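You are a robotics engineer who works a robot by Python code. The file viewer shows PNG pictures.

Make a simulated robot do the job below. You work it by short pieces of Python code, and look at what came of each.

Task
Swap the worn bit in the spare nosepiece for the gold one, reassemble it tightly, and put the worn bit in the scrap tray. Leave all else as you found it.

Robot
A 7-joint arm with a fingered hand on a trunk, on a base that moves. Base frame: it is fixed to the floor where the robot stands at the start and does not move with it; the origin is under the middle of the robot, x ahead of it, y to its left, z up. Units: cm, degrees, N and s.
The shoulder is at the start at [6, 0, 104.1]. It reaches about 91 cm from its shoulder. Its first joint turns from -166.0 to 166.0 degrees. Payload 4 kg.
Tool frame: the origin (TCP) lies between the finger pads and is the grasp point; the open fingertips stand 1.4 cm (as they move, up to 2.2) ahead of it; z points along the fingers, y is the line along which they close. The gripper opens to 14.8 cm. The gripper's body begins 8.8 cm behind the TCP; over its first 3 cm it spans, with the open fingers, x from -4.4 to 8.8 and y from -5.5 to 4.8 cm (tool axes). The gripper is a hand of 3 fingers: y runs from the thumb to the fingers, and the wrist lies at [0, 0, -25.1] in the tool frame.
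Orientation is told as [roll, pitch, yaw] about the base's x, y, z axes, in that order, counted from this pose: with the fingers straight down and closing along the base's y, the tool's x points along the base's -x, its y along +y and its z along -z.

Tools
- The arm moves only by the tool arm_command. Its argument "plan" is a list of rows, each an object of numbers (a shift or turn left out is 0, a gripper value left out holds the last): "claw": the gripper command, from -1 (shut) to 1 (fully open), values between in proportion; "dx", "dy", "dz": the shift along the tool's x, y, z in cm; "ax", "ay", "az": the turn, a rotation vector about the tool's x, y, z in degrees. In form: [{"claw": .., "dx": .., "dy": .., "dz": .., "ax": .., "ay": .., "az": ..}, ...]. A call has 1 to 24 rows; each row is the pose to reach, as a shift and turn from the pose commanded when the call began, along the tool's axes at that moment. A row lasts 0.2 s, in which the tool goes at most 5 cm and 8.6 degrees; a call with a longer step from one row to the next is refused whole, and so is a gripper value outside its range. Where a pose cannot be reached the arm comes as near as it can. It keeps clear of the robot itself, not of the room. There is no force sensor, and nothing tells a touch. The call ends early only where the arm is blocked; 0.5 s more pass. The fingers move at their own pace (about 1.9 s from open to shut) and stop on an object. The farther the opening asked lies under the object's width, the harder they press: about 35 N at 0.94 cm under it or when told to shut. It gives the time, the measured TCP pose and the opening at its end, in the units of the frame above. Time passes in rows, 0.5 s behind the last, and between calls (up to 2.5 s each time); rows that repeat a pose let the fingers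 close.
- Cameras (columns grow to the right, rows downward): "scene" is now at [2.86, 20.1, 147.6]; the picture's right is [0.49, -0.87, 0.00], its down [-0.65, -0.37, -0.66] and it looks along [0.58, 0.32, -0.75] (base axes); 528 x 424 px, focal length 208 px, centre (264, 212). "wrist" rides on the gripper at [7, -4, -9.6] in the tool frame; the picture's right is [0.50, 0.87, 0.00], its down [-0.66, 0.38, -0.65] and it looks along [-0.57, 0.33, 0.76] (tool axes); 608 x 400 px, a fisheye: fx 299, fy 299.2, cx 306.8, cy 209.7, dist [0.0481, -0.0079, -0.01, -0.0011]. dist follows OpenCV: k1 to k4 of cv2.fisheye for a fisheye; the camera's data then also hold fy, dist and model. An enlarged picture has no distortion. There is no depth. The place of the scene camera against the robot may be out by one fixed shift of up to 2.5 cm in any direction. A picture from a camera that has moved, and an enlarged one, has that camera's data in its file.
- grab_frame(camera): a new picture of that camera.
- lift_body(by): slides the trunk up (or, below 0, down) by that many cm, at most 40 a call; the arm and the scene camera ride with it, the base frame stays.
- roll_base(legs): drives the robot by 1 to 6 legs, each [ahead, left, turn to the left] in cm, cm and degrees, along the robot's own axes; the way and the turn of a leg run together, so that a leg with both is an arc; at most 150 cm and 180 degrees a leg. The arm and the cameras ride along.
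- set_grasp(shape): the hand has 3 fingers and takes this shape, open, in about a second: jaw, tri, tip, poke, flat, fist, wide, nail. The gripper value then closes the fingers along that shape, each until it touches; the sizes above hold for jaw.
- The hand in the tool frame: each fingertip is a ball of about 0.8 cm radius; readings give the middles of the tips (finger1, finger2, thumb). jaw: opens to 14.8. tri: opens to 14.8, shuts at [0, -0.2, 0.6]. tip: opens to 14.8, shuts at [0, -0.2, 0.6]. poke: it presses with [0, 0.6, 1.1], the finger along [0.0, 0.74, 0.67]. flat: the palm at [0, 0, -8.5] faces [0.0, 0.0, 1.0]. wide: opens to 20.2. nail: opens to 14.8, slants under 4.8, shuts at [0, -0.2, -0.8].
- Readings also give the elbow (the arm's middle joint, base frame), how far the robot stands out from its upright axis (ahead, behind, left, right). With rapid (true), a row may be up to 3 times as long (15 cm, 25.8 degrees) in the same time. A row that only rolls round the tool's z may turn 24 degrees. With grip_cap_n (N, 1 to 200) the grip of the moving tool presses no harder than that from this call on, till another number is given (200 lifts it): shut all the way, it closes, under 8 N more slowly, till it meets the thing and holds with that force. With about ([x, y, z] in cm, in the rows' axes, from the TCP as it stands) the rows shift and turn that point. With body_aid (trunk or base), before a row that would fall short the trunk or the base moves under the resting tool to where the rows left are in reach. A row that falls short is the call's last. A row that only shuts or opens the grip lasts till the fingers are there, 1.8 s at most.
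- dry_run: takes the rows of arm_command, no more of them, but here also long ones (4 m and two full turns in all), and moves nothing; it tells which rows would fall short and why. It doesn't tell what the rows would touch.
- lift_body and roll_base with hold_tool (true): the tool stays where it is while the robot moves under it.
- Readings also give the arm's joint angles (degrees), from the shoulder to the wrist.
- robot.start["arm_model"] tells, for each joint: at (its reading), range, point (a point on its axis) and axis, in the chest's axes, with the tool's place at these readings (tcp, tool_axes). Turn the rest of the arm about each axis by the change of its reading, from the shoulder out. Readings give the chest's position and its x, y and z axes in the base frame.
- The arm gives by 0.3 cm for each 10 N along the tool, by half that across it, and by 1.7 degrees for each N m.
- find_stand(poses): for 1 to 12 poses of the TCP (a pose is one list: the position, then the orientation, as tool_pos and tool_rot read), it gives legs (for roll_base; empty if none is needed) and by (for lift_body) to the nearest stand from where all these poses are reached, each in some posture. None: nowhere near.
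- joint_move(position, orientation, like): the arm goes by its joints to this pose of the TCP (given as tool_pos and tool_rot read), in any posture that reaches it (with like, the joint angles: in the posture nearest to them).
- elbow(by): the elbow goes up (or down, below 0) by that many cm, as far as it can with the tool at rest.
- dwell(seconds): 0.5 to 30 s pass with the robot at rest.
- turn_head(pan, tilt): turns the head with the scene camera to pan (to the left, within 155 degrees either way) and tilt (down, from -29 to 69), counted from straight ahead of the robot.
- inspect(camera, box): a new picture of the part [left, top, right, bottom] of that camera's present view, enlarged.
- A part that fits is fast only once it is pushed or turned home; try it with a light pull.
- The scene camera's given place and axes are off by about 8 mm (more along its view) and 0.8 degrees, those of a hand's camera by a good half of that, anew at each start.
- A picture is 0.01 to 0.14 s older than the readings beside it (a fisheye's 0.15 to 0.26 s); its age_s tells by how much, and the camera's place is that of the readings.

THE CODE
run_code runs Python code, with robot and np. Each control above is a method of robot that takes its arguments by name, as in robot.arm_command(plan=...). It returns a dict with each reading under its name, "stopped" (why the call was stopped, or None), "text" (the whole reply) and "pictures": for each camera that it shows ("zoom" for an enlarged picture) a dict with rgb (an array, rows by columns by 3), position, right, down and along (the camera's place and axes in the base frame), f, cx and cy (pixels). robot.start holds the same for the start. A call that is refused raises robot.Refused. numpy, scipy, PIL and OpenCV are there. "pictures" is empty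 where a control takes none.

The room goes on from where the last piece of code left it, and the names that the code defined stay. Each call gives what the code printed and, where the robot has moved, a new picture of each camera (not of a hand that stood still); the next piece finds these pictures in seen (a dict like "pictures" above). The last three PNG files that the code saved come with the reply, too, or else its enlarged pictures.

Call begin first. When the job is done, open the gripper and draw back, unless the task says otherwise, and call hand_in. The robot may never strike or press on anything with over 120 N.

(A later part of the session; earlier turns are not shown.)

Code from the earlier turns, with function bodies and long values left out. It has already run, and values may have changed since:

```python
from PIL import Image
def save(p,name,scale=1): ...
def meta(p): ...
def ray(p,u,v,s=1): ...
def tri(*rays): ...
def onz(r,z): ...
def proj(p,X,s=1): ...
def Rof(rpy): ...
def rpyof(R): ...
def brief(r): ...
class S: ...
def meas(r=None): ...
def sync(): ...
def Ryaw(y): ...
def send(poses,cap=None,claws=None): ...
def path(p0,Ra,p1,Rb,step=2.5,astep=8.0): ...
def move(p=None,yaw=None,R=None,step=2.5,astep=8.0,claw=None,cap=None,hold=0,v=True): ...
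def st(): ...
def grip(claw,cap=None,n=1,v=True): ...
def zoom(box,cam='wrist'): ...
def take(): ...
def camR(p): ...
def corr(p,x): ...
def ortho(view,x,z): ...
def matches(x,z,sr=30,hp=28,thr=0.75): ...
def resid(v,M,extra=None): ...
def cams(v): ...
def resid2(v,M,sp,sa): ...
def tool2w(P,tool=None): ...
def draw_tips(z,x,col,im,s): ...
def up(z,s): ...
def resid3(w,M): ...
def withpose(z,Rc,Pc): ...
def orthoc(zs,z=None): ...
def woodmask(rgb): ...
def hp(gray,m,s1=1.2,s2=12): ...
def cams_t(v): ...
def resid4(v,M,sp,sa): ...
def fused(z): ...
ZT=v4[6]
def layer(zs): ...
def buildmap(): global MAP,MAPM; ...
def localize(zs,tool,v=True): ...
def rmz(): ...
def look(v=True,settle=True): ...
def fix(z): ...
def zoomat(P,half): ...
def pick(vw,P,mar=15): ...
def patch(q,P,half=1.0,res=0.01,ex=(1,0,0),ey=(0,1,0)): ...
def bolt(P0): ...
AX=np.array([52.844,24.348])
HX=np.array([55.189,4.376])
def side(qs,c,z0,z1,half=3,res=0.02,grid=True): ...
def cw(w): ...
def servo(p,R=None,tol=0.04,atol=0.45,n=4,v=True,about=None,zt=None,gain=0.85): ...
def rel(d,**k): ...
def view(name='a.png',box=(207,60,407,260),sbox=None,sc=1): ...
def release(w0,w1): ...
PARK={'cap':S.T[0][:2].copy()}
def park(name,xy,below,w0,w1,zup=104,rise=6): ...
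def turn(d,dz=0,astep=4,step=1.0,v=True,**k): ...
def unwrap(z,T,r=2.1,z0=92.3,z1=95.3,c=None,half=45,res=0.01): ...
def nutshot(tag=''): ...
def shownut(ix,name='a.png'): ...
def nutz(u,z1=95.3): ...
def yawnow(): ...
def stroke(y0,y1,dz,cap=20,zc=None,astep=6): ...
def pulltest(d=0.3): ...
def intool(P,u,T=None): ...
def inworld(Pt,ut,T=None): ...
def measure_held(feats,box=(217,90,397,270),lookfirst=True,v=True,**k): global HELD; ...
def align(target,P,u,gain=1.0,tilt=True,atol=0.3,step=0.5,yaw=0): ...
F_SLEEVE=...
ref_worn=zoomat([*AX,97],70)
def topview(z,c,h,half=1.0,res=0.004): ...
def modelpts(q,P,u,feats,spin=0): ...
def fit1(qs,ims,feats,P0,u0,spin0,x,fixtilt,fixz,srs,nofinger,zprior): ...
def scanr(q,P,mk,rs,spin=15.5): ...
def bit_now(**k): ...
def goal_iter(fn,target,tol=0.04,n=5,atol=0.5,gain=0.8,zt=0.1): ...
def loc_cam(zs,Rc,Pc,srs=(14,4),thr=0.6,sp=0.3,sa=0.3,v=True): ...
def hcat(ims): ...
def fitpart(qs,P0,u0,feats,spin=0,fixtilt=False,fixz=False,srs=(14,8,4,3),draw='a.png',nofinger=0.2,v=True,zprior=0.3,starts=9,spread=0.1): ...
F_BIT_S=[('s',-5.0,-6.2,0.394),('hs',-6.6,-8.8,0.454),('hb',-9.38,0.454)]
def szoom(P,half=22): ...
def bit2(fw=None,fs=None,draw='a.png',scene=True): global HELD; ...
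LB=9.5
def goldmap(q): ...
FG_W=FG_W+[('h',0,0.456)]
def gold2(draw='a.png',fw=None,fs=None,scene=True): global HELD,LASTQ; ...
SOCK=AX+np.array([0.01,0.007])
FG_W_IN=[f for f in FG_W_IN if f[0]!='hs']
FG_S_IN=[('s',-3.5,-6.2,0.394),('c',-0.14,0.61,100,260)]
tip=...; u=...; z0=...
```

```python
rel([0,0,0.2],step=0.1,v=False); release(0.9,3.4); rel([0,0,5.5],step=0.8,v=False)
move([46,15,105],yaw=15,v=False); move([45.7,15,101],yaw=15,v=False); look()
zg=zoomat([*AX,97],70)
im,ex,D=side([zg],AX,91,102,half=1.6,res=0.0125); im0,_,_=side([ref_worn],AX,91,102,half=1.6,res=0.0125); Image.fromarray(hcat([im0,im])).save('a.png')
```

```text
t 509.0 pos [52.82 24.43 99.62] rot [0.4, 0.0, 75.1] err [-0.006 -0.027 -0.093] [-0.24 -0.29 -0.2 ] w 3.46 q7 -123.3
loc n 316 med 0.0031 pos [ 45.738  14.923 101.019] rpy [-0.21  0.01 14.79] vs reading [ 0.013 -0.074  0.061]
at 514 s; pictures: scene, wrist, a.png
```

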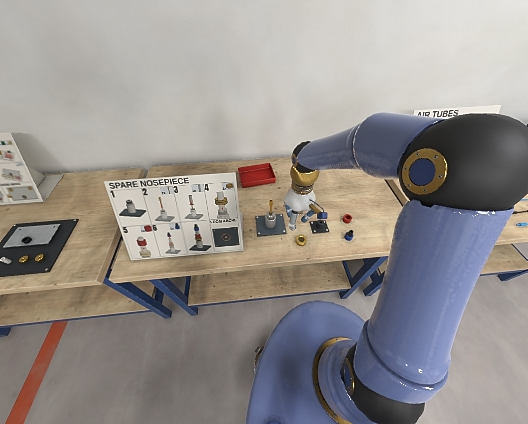

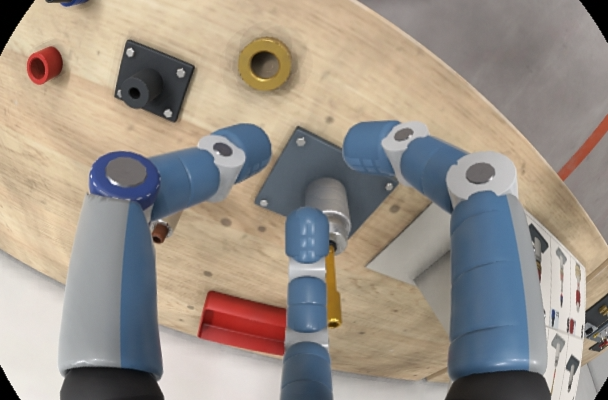

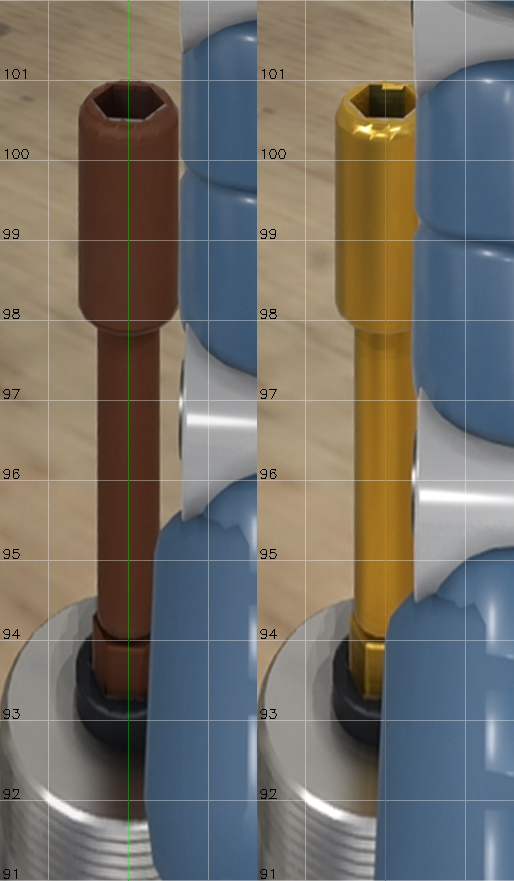

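```python
move([55,13,101],v=False); move([61.76,12.85,98],yaw=15,v=False); look()
z1_=zoomat([*PARK['sleeve'],94],30); rmz()
Pw,uw=fitpart(z1_,[61.76,12.853,94.62],[0,0,1.],[('h',0,0.456),('s',-0.2,-0.9,0.625)],spin=20,fixtilt=True,nofinger=2,starts=3,spread=0.02,draw=None,zprior=0.02)
rel([0,0,94.75-S.T[0][2]],step=0.6,v=False); servo([Pw[0],Pw[1],94.72],Ryaw(15),tol=0.04,zt=0.04,n=5,gain=0.7)
grip(cw(1.9),n=2,v=False); grip(-1,cap=10,n=3); look(); view('b.png')
rel([0,0,1.0],step=0.15,v=False); look(); view()
```

```text
loc n 267 med 0.003 pos [61.77  12.717 97.985] rpy [-0.22  0.01 14.79] vs reading [-0.08  -0.046 -0.018]
fit P [61.758 12.861 94.613] tilt [ 0. -0.] spin 20.7 score 54/64
  servo 0 err [ 0.018  0.09  -0.232] [0.21 0.07 0.2 ]
  servo 1 err [0.046 0.066 0.004] [0.21 0.07 0.2 ]
  servo 2 err [ 0.051 -0.04   0.034] [0.21 0.07 0.2 ]
  servo 3 err [ 0.052 -0.04   0.035] [0.21 0.07 0.2 ]
  servo 4 err [ 0.02   0.049 -0.041] [0.2  0.07 0.2 ]
  servo 5 err [-0.053  0.032 -0.011] [0.2  0.07 0.2 ]
t 526.8 pos [61.74 12.97 94.67] rot [-0.2, -0.1, 14.9] err [-0.151  0.033  0.044] [-0.17 -0.15 -0.1 ] w 0.88 q7 -83.3
  tips [[1.1, 0.45, 0.6], [-0.98, 0.61, 0.58], [-0.01, -1.22, 0.49]]
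loc n 201 med 0.0028 pos [61.8   12.844 94.743] rpy [-0.2  -0.02 14.79] vs reading [-0.036 -0.128  0.076]
loc n 203 med 0.0031 pos [61.865 12.891 95.663] rpy [-0.21 -0.02 14.8 ] vs reading [-0.055 -0.07   0.047]
at 530 s; pictures: scene, wrist, b.png, a.png
```

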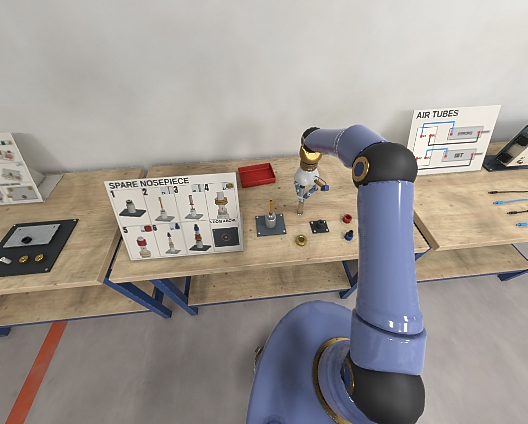

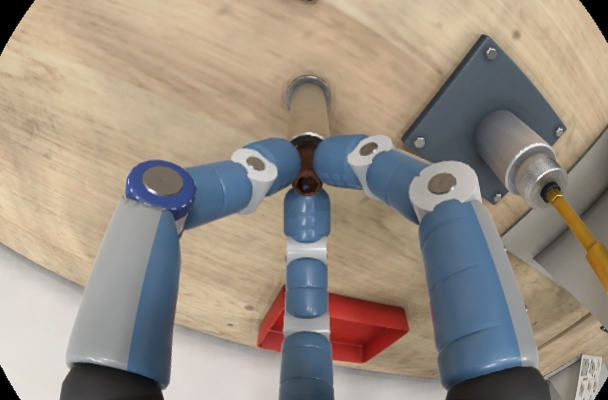

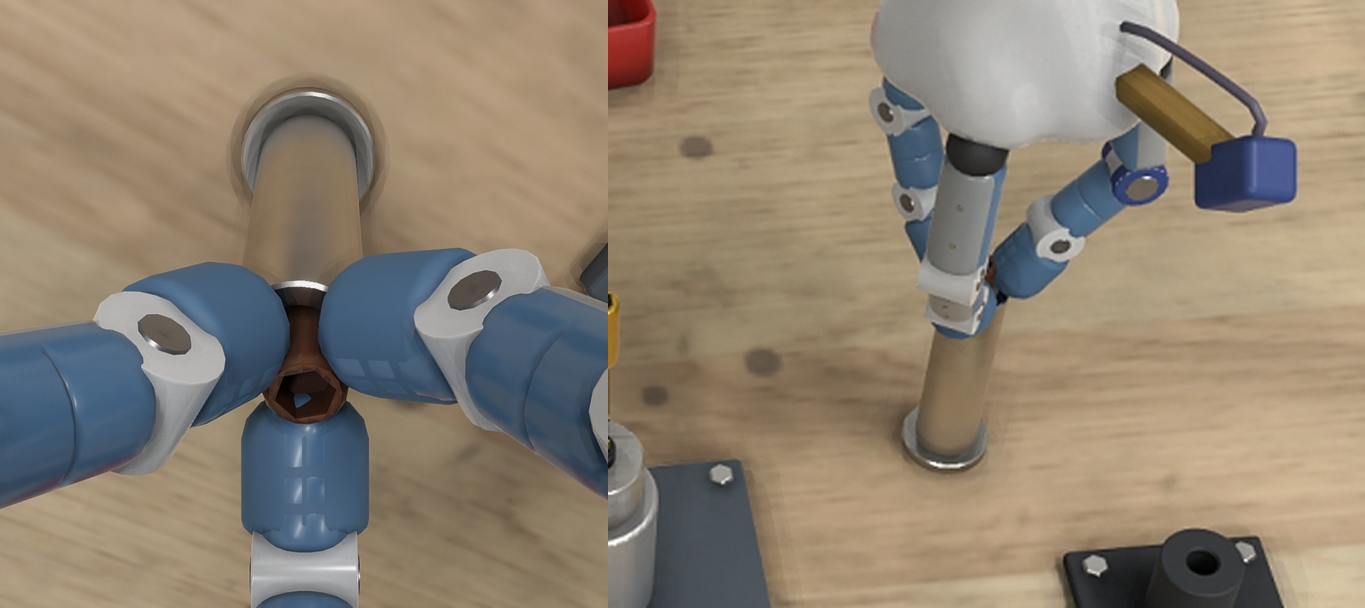

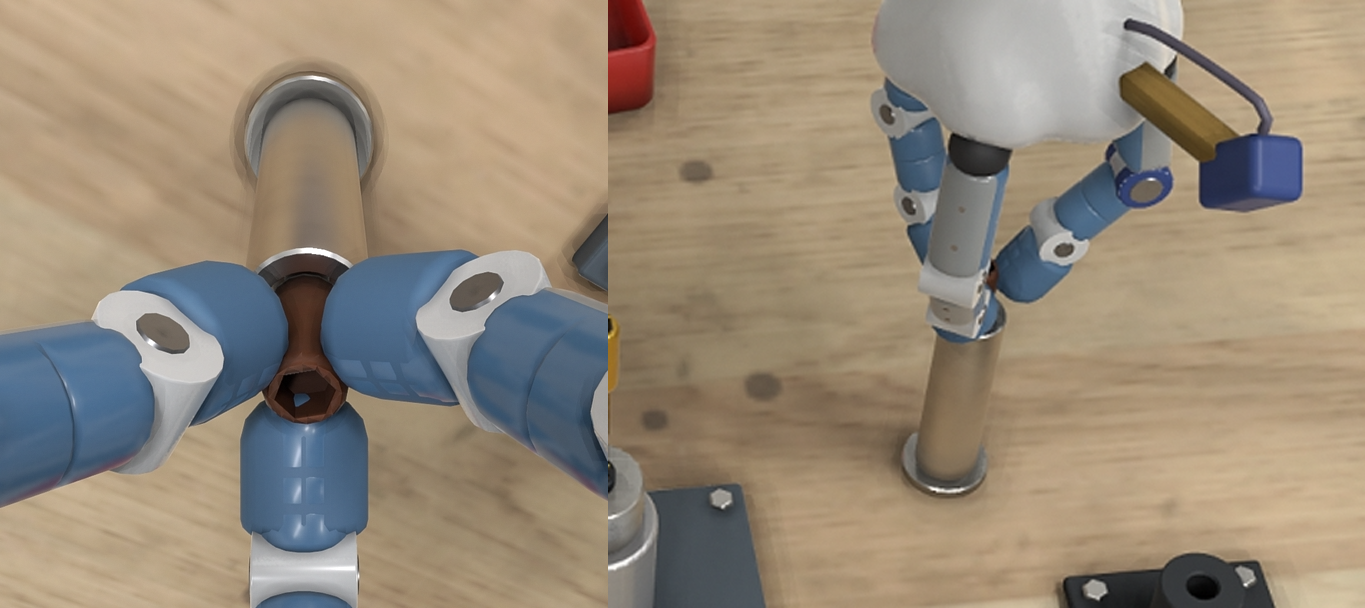

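```python
for i in range(3):
    e=np.array([61.80,12.84])-S.T[0][:2]; rel([0.5*e[0],0.5*e[1],2.9],step=0.35,v=False); look()
HELD=(np.array([0,0,0.1]),np.array([0,0,-1.])); S.spin=27
F_BIT=[('h',0,0.456),('s',-3.0,-6.2,0.394),('hs',-6.6,-8.9,0.454),('hb',-9.4,0.454)]
BB=(247,85,367,215)
P,u=inworld(*HELD); zz=fix(zoom(BB)); ss=szoom(P-7*u); rmz()
P,u=fitpart([zz,ss],P,u,[F_BIT,F_BIT_S],spin=S.spin,nofinger=2,starts=12,spread=0.1,srs=(14,7,3)); HELD=intool(P,u); print(HELD,P-LB*u)
```

```text
loc n 210 med 0.003 pos [61.881 12.856 98.543] rpy [-0.21 -0.04 14.79] vs reading [-0.086 -0.072  0.134]
loc n 228 med 0.0028 pos [ 61.748  12.833 101.448] rpy [-0.21 -0.04 14.8 ] vs reading [-0.07  -0.065 -0.016]
loc n 248 med 0.003 pos [ 61.754  12.888 104.298] rpy [-0.21 -0.02 14.8 ] vs reading [-0.08  -0.049  0.052]
fit P [ 61.73   12.878 104.268] tilt [-0.4  -0.36] spin 25.8 score 263/295
(array([ 0.025, -0.003,  0.03 ]), array([ 0.008, -0.008, -1.   ])) [61.796 12.937 94.769]
at 537 s; pictures: scene, wrist, a.png
```

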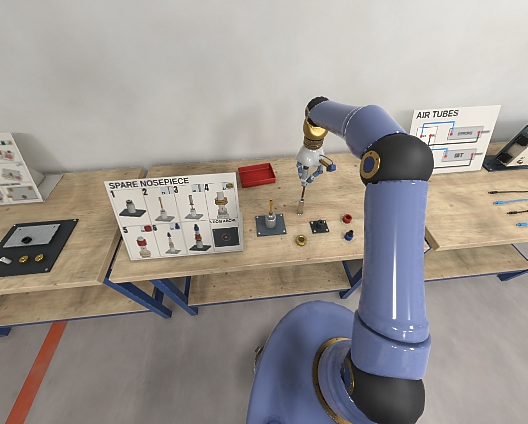

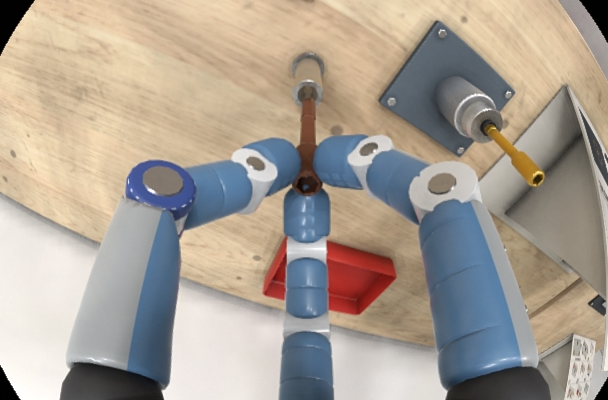

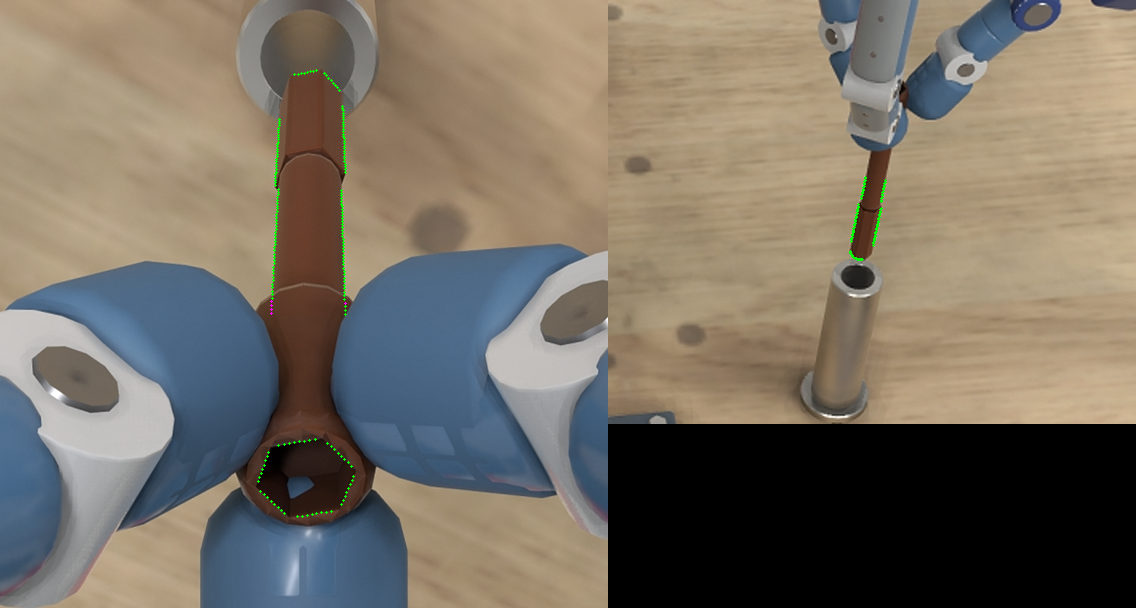

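```python
def worn2(draw='a.png',fw=None,fs=None,scene=True): return gold2(draw=draw,fw=fw or F_BIT,fs=fs or F_BIT_S,scene=scene)
move([*HX,104],step=1.5,v=False); tip,u=worn2(draw=None)
for z in (90.3,89.6,89.1):
    align([*HX,z],tip,u,gain=0.95,atol=0.6,step=0.5); tip,u=worn2(); print('   off',tip[:2]-HX)
```

```text
fit P [ 55.105   4.323 103.858] tilt [-0.41 -0.51] spin 26.5 score 266/296
   tip [55.172  4.407 94.359] tcp [ 55.125   4.34  103.905]
fit P [ 55.301   4.43  100.144] tilt [-0.72 -0.79] spin 25.8 score 259/296
   tip [55.42   4.561 90.646] tcp [ 55.331   4.466 100.17 ]
   off [0.231 0.185]
fit P [55.218  4.379 99.15 ] tilt [-0.   -0.15] spin 25.2 score 258/296
   tip [55.218  4.404 89.65 ] tcp [55.234  4.402 99.207]
   off [0.029 0.028]
fit P [55.173  4.307 98.563] tilt [0.87 0.67] spin 26.4 score 254/291
   tip [55.029  4.197 89.065] tcp [55.165  4.309 98.662]
   off [-0.16  -0.179]
at 545 s; pictures: scene, wrist, a.png
```

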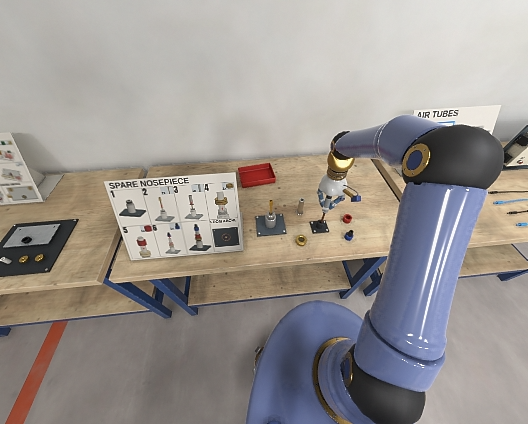

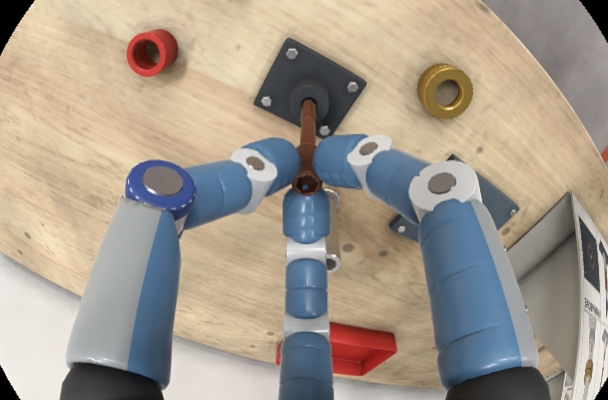

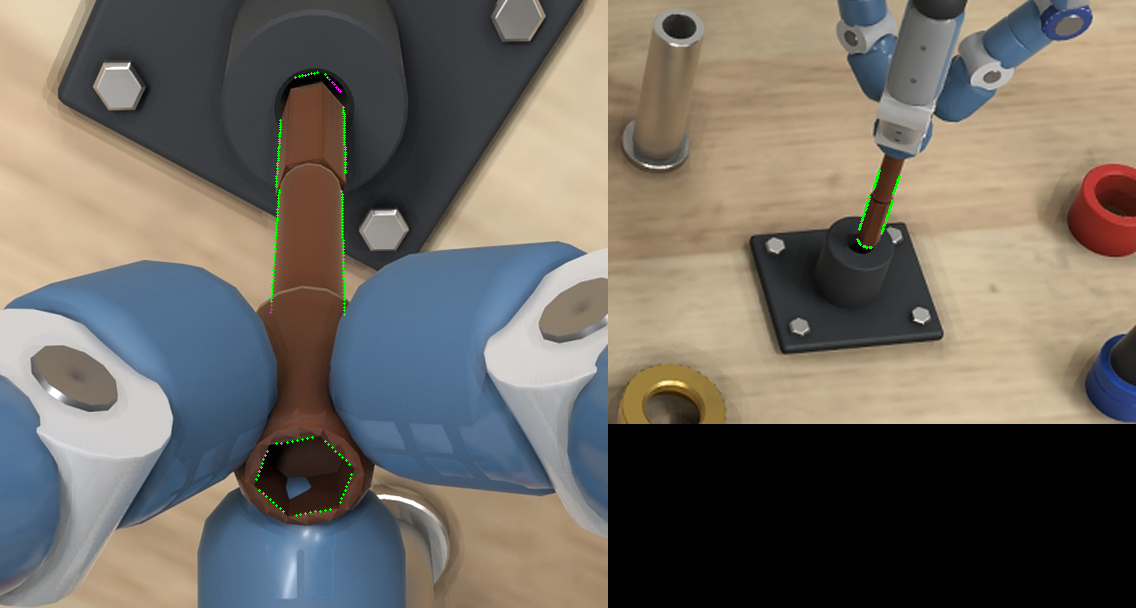

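```python
F_BIT=[('h',0,0.456),('s',-4.0,-6.2,0.394),('hs',-6.6,-8.9,0.454),('hb',-9.4,0.454),('c',-6.5,0.394,-60,60)]
P,u=fitpart(LASTQ,[55.17,4.31,98.62],[-0.003,-0.003,1.],[F_BIT,F_BIT_S],spin=26,nofinger=2,starts=12,spread=0.05,srs=(6,4,3)); HELD=intool(P,u); tip=P-LB*u; print(tip,tip[:2]-HX)
```

```text
fit P [55.083  4.226 98.738] tilt [-0.09 -0.2 ] spin 25.2 score 218/298
[55.098  4.26  89.238] [-0.091 -0.116]
at 545 s; pictures: a.png
```

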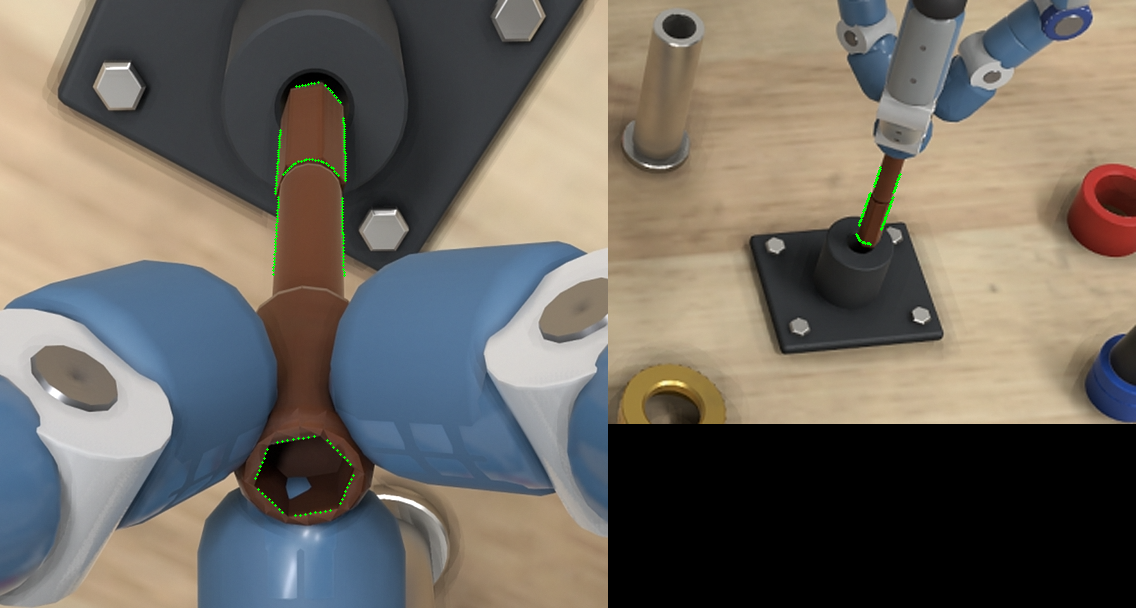

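```python
F_BIT=[('h',0,0.456),('s',-4.0,-6.2,0.394),('hs',-6.6,-8.9,0.454),('hb',-9.4,0.454)]
P,u=fitpart(LASTQ,P,u,[F_BIT,F_BIT_S],spin=26,nofinger=2,starts=5,spread=0.02,srs=(4,3),draw=None); HELD=intool(P,u); tip=P-LB*u; print(tip,tip[:2]-HX)
align([*HX,89.0],tip,u,gain=0.8,atol=1.0); tip,u=worn2(); print('   off',tip[:2]-HX)
```

```text
fit P [55.089  4.231 98.73 ] tilt [-0.03 -0.15] spin 25.3 score 212/274
[55.094  4.256 89.23 ] [-0.095 -0.12 ]
fit P [55.155  4.396 98.447] tilt [1.07 0.5 ] spin 24.5 score 241/274
   tip [54.977  4.312 88.949] tcp [55.171  4.428 98.485]
   off [-0.212 -0.064]
at 546 s; pictures: scene, wrist, a.png
```

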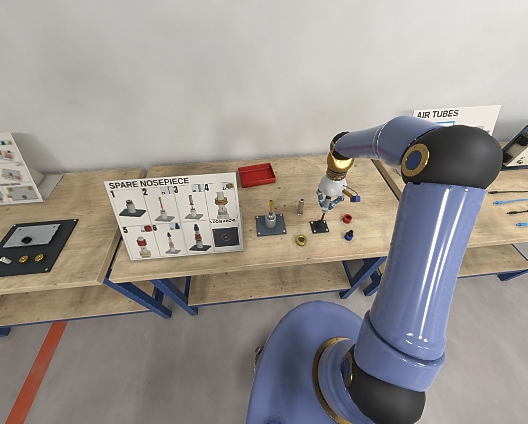

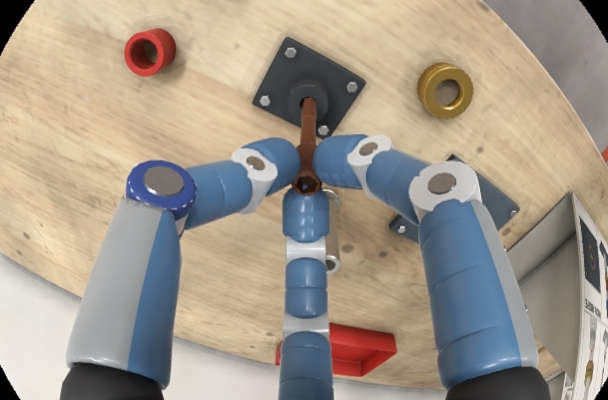

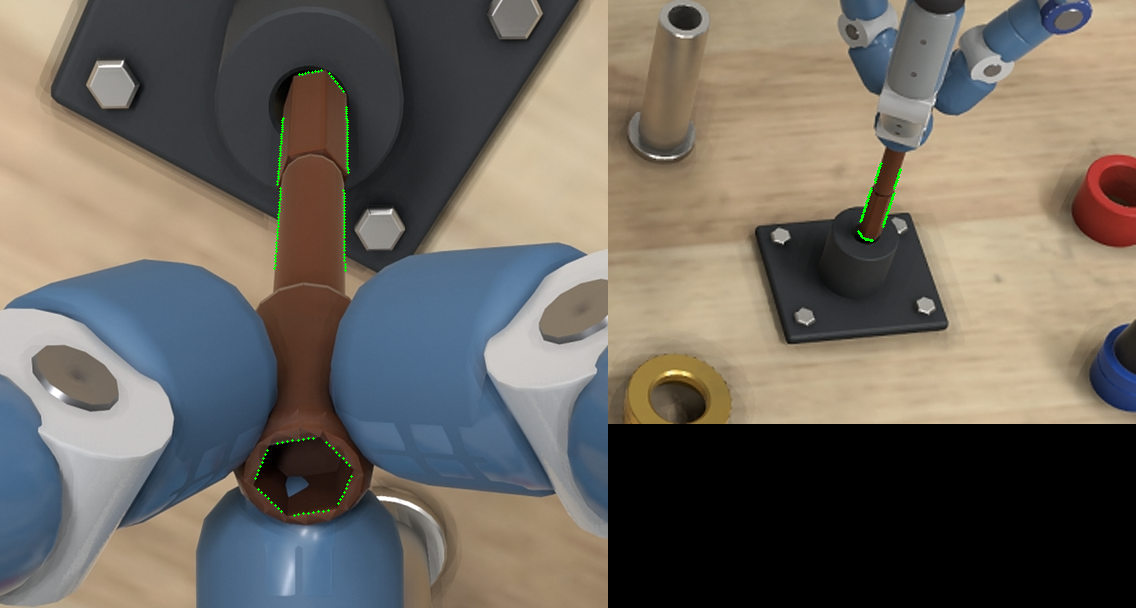

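```python
def quick(fw=None):
    global HELD
    S.last=robot.dwell(seconds=0.5); zz=fix(zoom(BB)); P,u=inworld(*HELD); ss=szoom(P-8*u); rmz()
    P,u=fitpart([zz,ss],P,u,[fw or F_BIT,F_BIT_S],spin=S.spin,nofinger=2,starts=8,spread=0.06,srs=(9,4,3),v=False); HELD=intool(P,u); print('  tip off',(P-LB*u)[:2]-HX,(P-LB*u)[2].round(2),'score',round(S.score,2)); return P-LB*u,u
for i in range(3): quick()
grip(-1,cap=20,n=3)
look()
for i in range(3): tip,u=quick()
```

```text
tip off [-0.21  -0.061] 88.94 score 0.88
  tip off [-0.205 -0.053] 88.95 score 0.88
  tip off [-0.205 -0.053] 88.95 score 0.89
t 548.6 pos [55.19  4.51 98.45] rot [-1.0, 1.5, 14.8] err [-0.031  0.054  0.006] [-0.06  0.07 -0.19] w 0.94 q7 -89.8
  tips [[0.95, 0.44, 0.6], [-0.96, 0.51, 0.49], [-0.01, -1.1, 0.53]]
loc n 322 med 0.0033 pos [55.171  4.428 98.488] rpy [-1.11  1.46 14.76] vs reading [-0.011  0.01   0.067]
  tip off [-0.142 -0.144] 88.99 score 0.88
  tip off [-0.139 -0.14 ] 88.98 score 0.88
  tip off [-0.139 -0.141] 88.98 score 0.88
at 551 s; pictures: scene, wrist, a.png
```

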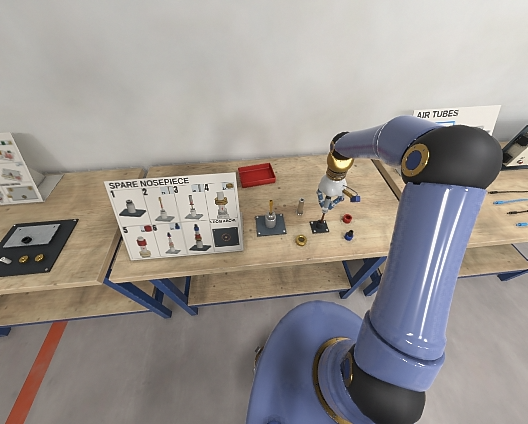

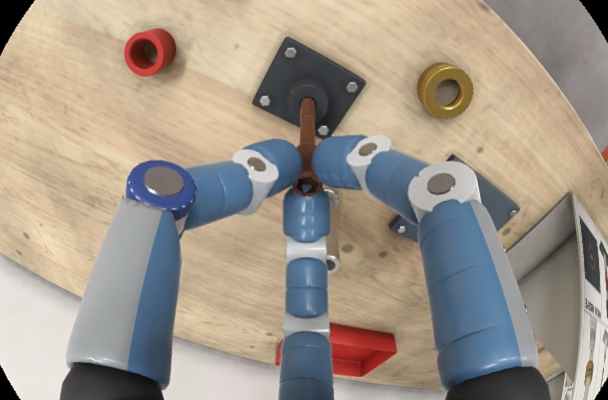

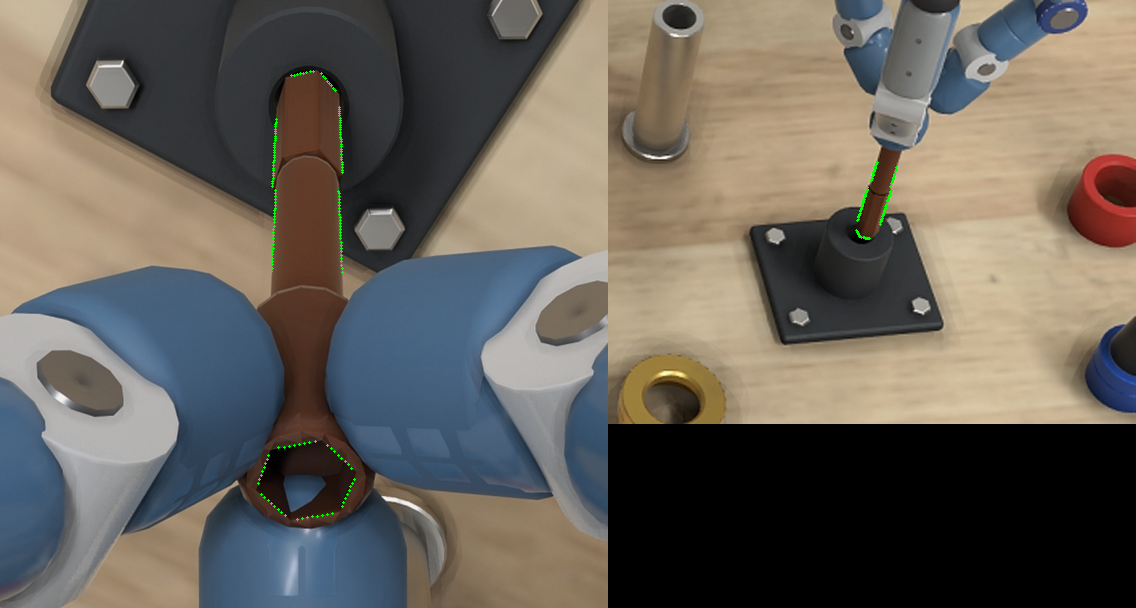

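```python
for i in range(4):
    align([*HX,88.95],tip,u,gain=0.8,atol=0.8); tip,u=worn2(); print('   off',tip[:2]-HX)
    if np.linalg.norm(tip[:2]-HX)<0.05: break
if np.linalg.norm(tip[:2]-HX)<0.07:
    z0=S.T[0][2]; rel([0,0,-0.55],step=0.1,v=False); look(); print('moved',S.T[0][2]-z0)
view('b.png')
```

```text
fit P [55.201  4.355 98.443] tilt [-0.19  0.01] spin 26.0 score 243/274
   tip [55.232  4.352 88.943] tcp [55.22   4.357 98.447]
   off [ 0.043 -0.024]
loc n 311 med 0.0035 pos [55.188  4.378 97.873] rpy [-0.2   0.39 14.78] vs reading [-0.02  -0.077  0.031]
moved -0.5743192115392759
at 554 s; pictures: scene, wrist, a.png, b.png
```

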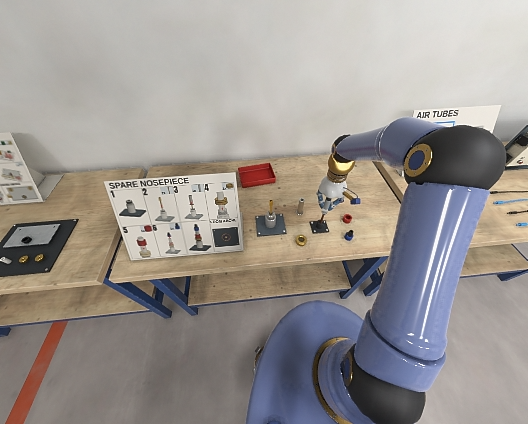

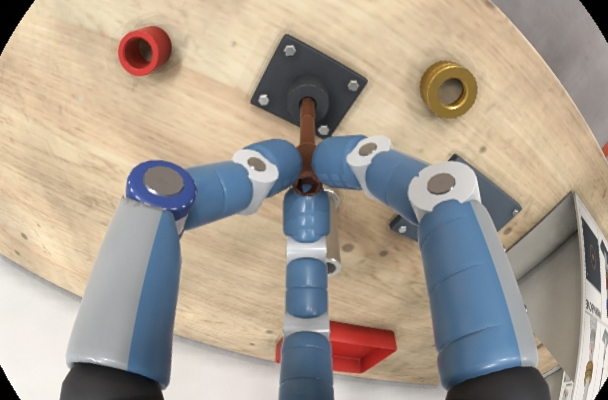

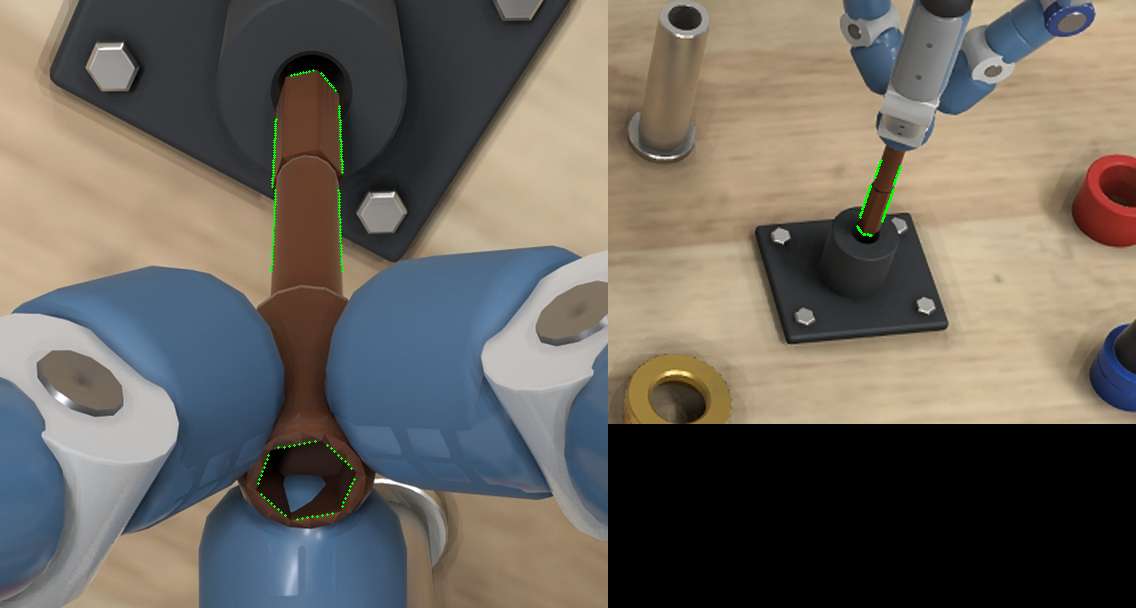

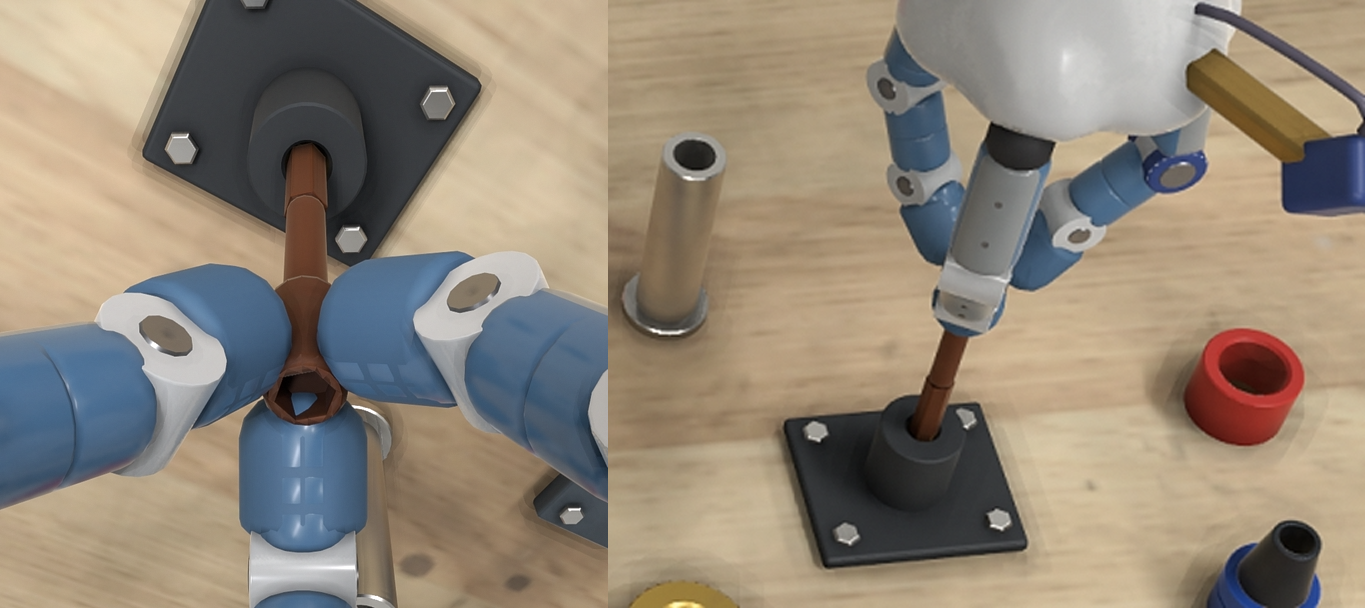

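```python
rel([0,0,95.27-S.T[0][2]],step=0.25,v=False); look(); release(0.8,3.2); rel([0,0,4],step=0.7,v=False)
grip(cw(4.6),n=1,v=False)
move([*PARK['sleeve'],99],yaw=15,v=False); look()
zs_=zoomat([*PARK['sleeve'],90],50); rmz()
Ps_,us_=fitpart(zs_,[*PARK['sleeve'],ZT],[0,0,1.],[('c',8.19,0.71,0,355),('c',8.19,1.03,110,250),('s',5.5,8.0,1.09),('c',0.43,1.47,-75,75)],fixtilt=True,draw='b.png',zprior=0.02,spread=0.04)
PARK['sleeve']=Ps_[:2].copy()
rel([0,0,90.6-S.T[0][2]],step=0.8,v=False); servo([*PARK['sleeve'],90.6],Ryaw(15),tol=0.05,n=4,gain=0.7)
grip(cw(2.9),n=2,v=False); grip(-1,cap=20,n=3); look(); HELD=intool(np.array([*PARK['sleeve'],ZT+0.05]),np.array([0,0,1.]))
rel([0,0,2],step=0.3,v=False); P,u=measure_held(F_SLEEVE); print(HELD)
```

```text
loc n 295 med 0.0039 pos [55.164  4.327 95.33 ] rpy [-0.2   0.39 14.78] vs reading [-0.014 -0.006 -0.012]
t 559.1 pos [55.14  4.37 95.31] rot [-0.2, 0.4, 14.8] err [-0.089 -0.006  0.041] [-0.16 -0.16 -0.2 ] w 3.18 q7 -90.0
loc n 298 med 0.0026 pos [61.729 12.776 98.953] rpy [-0.26  0.15 14.77] vs reading [-0.15  -0.145  0.147]
fit P [61.796 12.844 85.163] tilt [-0. -0.] spin 0.0 score 154/188
  servo 0 err [ 0.053  0.075 -0.06 ] [ 0.31 -0.13  0.22]
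  servo 1 err [-0.066  0.096 -0.028] [ 0.3  -0.12  0.22]
  servo 2 err [-0.056 -0.01  -0.001] [ 0.3  -0.11  0.22]
  servo 3 err [ 0.028 -0.001 -0.074] [ 0.3  -0.11  0.22]
t 572.2 pos [61.8  12.9  90.35] rot [-0.3, 0.1, 14.8] err [ 0.038 -0.05  -0.235] [-0.32  0.02 -0.2 ] w 1.62 q7 -83.3
  tips [[1.36, 0.75, 0.5], [-1.25, 0.81, 0.55], [-0.03, -1.53, 0.58]]
loc n 198 med 0.003 pos [61.772 12.845 90.634] rpy [-0.28  0.16 14.77] vs reading [-0.058 -0.011  0.253]
fit P [61.572 12.938 87.347] tilt [ 2.06 -0.2 ] spin 0.0 score 166/196
(array([0.055, 0.095, 5.403]), array([-0.031, -0.017, -0.999]))
at 575 s; pictures: scene, wrist, b.png, a.png
```

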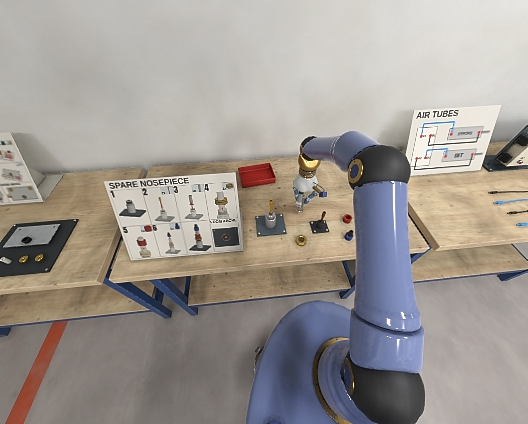

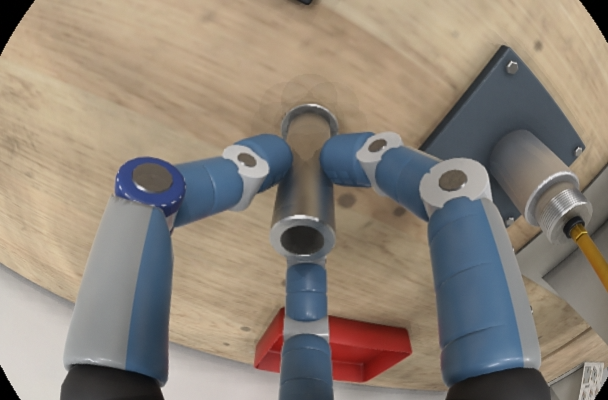

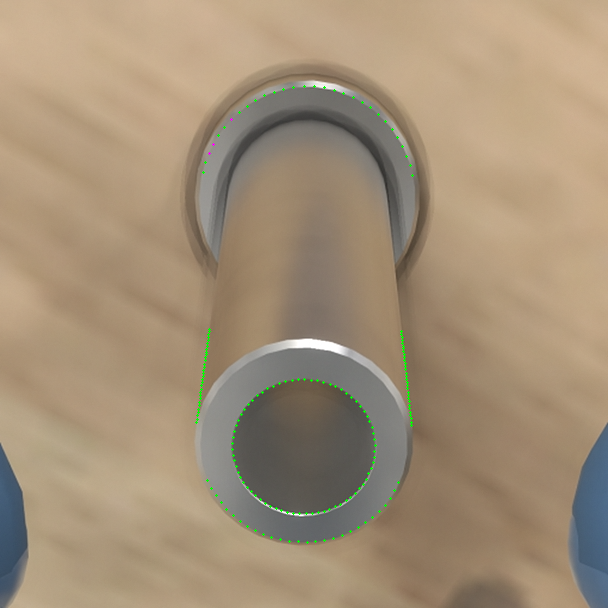

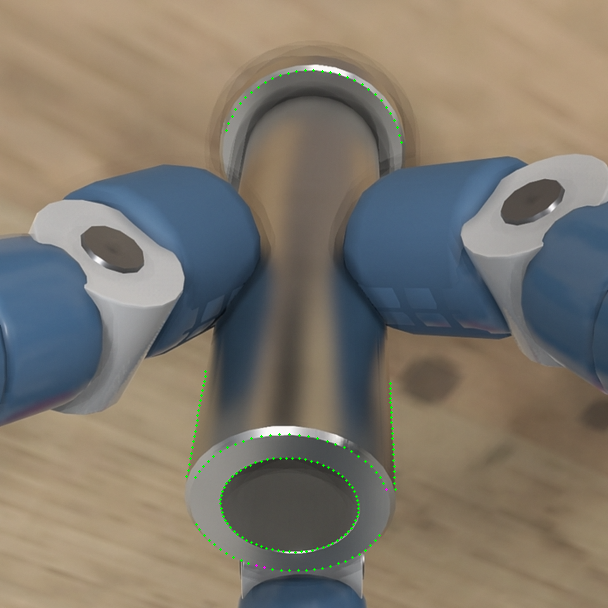

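```python
F_SLEEVE_S=[('s',0.8,3.6,1.09),('c',0.43,1.47,-80,80),('c',0.04,1.53,-70,70)]
def part2(fw,fs,box=(217,85,397,265),h=2,draw='a.png',nofinger=0.2,starts=6,spread=0.04,srs=(8,4,3),half=22):
    global HELD,LASTQ
    look(v=False); P,u=inworld(*HELD); qs=[fix(zoom(box))]; ft=[fw]
    if fs: qs.append(szoom(P+h*u,half)); ft.append(fs)
    rmz(); LASTQ=qs; P,u=fitpart(qs,P,u,ft,nofinger=nofinger,starts=starts,spread=spread,draw=draw,srs=srs); HELD=intool(P,u); print('   off',P[:2]-AX,'tcp',S.T[0]); return P,u
move([*PARK['sleeve'],108.5],v=False); move([*AX,108.5],yaw=75,v=False)
P,u=part2(F_SLEEVE,F_SLEEVE_S,draw=None,spread=0.08,starts=9,srs=(12,6,3))
for z in (102.3,101.7):
    align([*AX,z],P,u,gain=0.95,atol=0.4); P,u=part2(F_SLEEVE,F_SLEEVE_S)
```

```text
fit P [ 52.765  24.268 103.135] tilt [1.03 1.47] spin 0.0 score 233/307
   off [-0.079 -0.08 ] tcp [ 52.87   24.283 108.533]
fit P [ 52.902  24.245 102.337] tilt [-0.18  0.22] spin 0.0 score 233/306
   off [ 0.058 -0.103] tcp [ 52.908  24.15  107.734]
fit P [ 52.845  24.398 101.638] tilt [0.16 0.13] spin 0.0 score 236/308
   off [0.001 0.05 ] tcp [ 52.874  24.296 107.044]
at 582 s; pictures: scene, wrist, a.png
```

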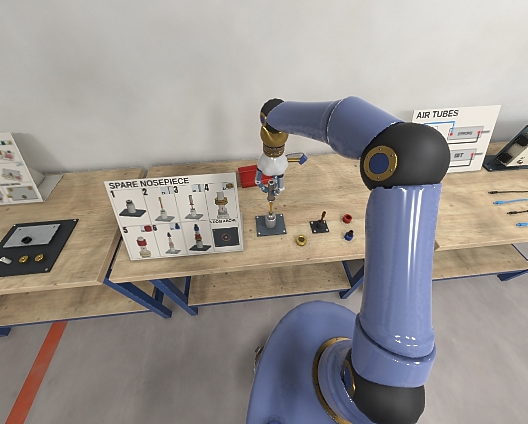

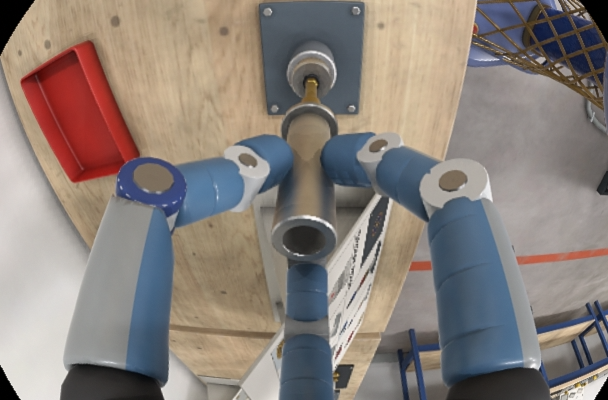

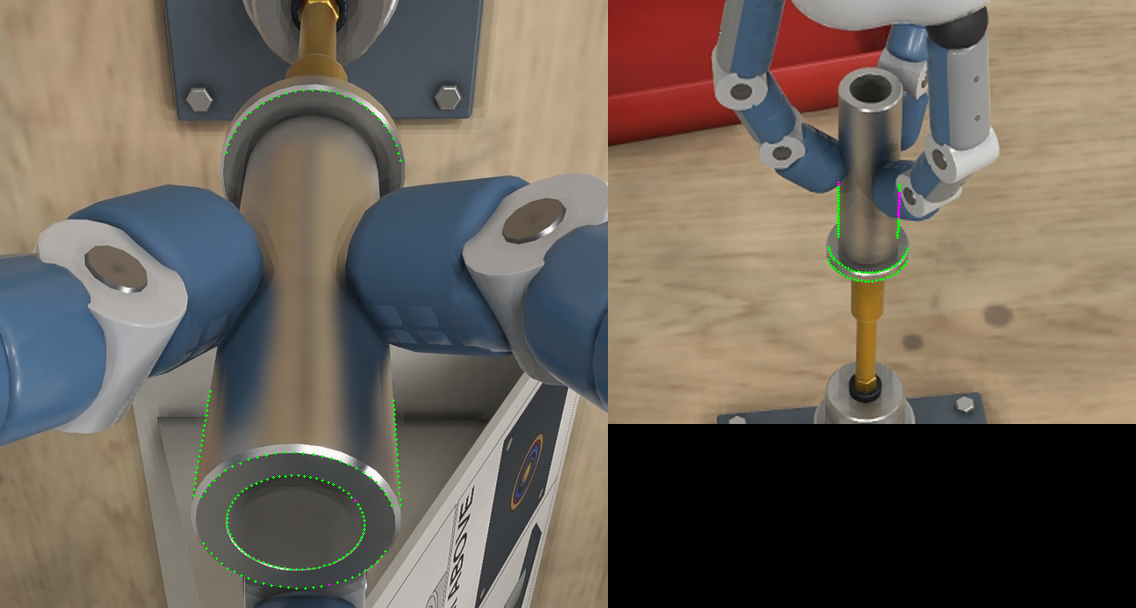

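```python
F_SLEEVE_S=[('s',0.8,3.0,1.09),('c',0.43,1.47,-80,80),('c',0.04,1.53,-70,70),('c',8.19,0.71,0,355)]
for z in (101.0,100.4,98.5,96.0,94.3,93.9):
    align([*AX,z],P,u,gain=1.0 if z<100 else 0.9,atol=0.6,step=0.15 if (z>100 or z<94) else 0.35); P,u=part2(F_SLEEVE,F_SLEEVE_S)
    if P[2]-z>0.18: print('LAG'); break
```

```text
fit P [ 52.747  24.417 101.048] tilt [ 0.24 -0.77] spin 0.0 score 291/367
   off [-0.097  0.069] tcp [ 52.799  24.237 106.462]
fit P [ 52.946  24.394 100.486] tilt [-0.3  -0.43] spin 0.0 score 286/365
   off [0.102 0.046] tcp [ 52.942  24.247 105.899]
fit P [52.889 24.402 98.46 ] tilt [-0.86 -1.31] spin 0.0 score 290/356
   off [0.045 0.054] tcp [ 52.854  24.197 103.885]
fit P [52.848 24.374 96.011] tilt [ 0.03 -0.08] spin 0.0 score 300/361
   off [0.004 0.026] tcp [ 52.895  24.285 101.44 ]
fit P [52.749 24.329 94.34 ] tilt [ 0.35 -0.22] spin 0.0 score 298/352
   off [-0.095 -0.019] tcp [52.834 24.207 99.783]
fit P [52.857 24.389 93.926] tilt [ 0.34 -0.14] spin 0.0 score 298/344
   off [0.013 0.041] tcp [52.951 24.274 99.363]
at 594 s; pictures: scene, wrist, a.png
```

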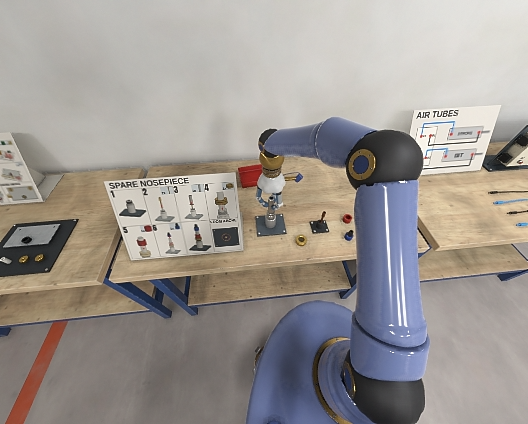

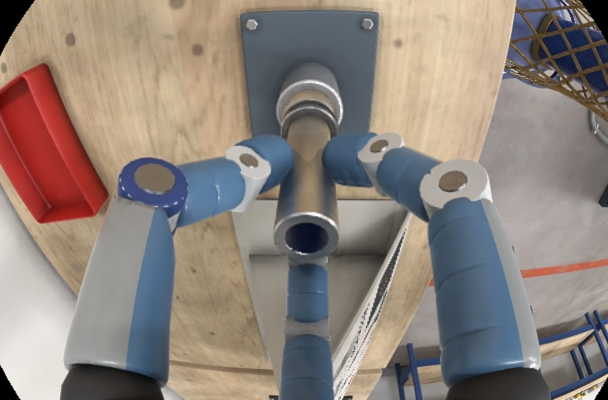

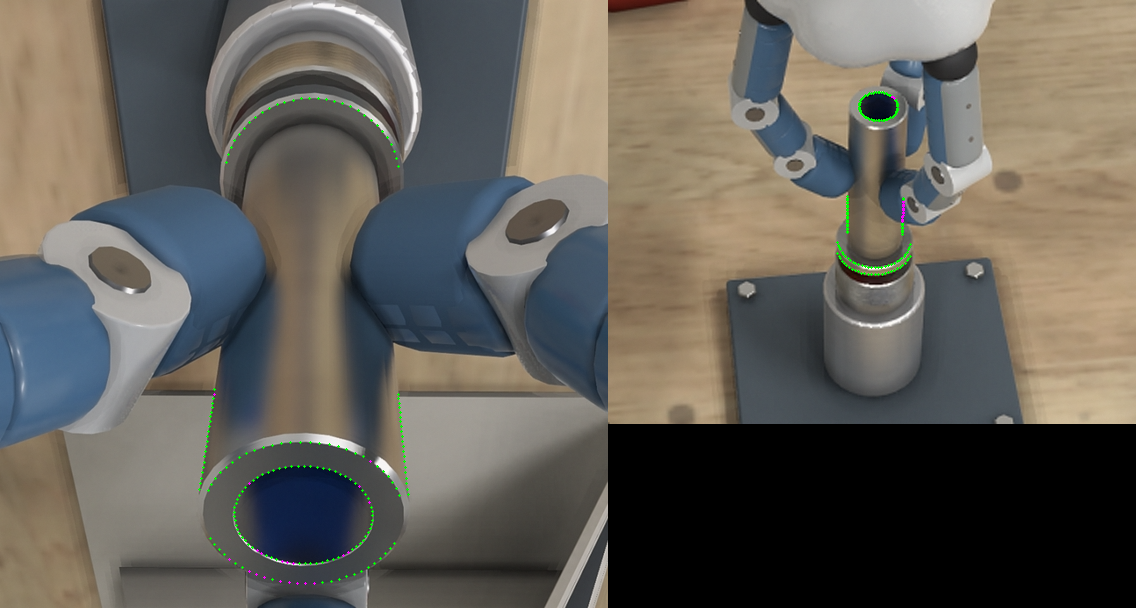

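```python
for z in (93.5,93.25):
    align([*AX,z],P,u,gain=1.0,atol=0.8,step=0.1); P,u=part2(F_SLEEVE,F_SLEEVE_S)
    if P[2]-z>0.18: print('LAG'); break
```

```text
fit P [52.802 24.355 93.474] tilt [-0.02 -0.13] spin 0.0 score 284/349
   off [-0.042  0.007] tcp [52.868 24.228 98.91 ]
fit P [52.858 24.344 93.336] tilt [-0.21  0.37] spin 0.0 score 292/350
   off [ 0.014 -0.004] tcp [52.896 24.26  98.75 ]
at 598 s; pictures: scene, wrist, a.png
```

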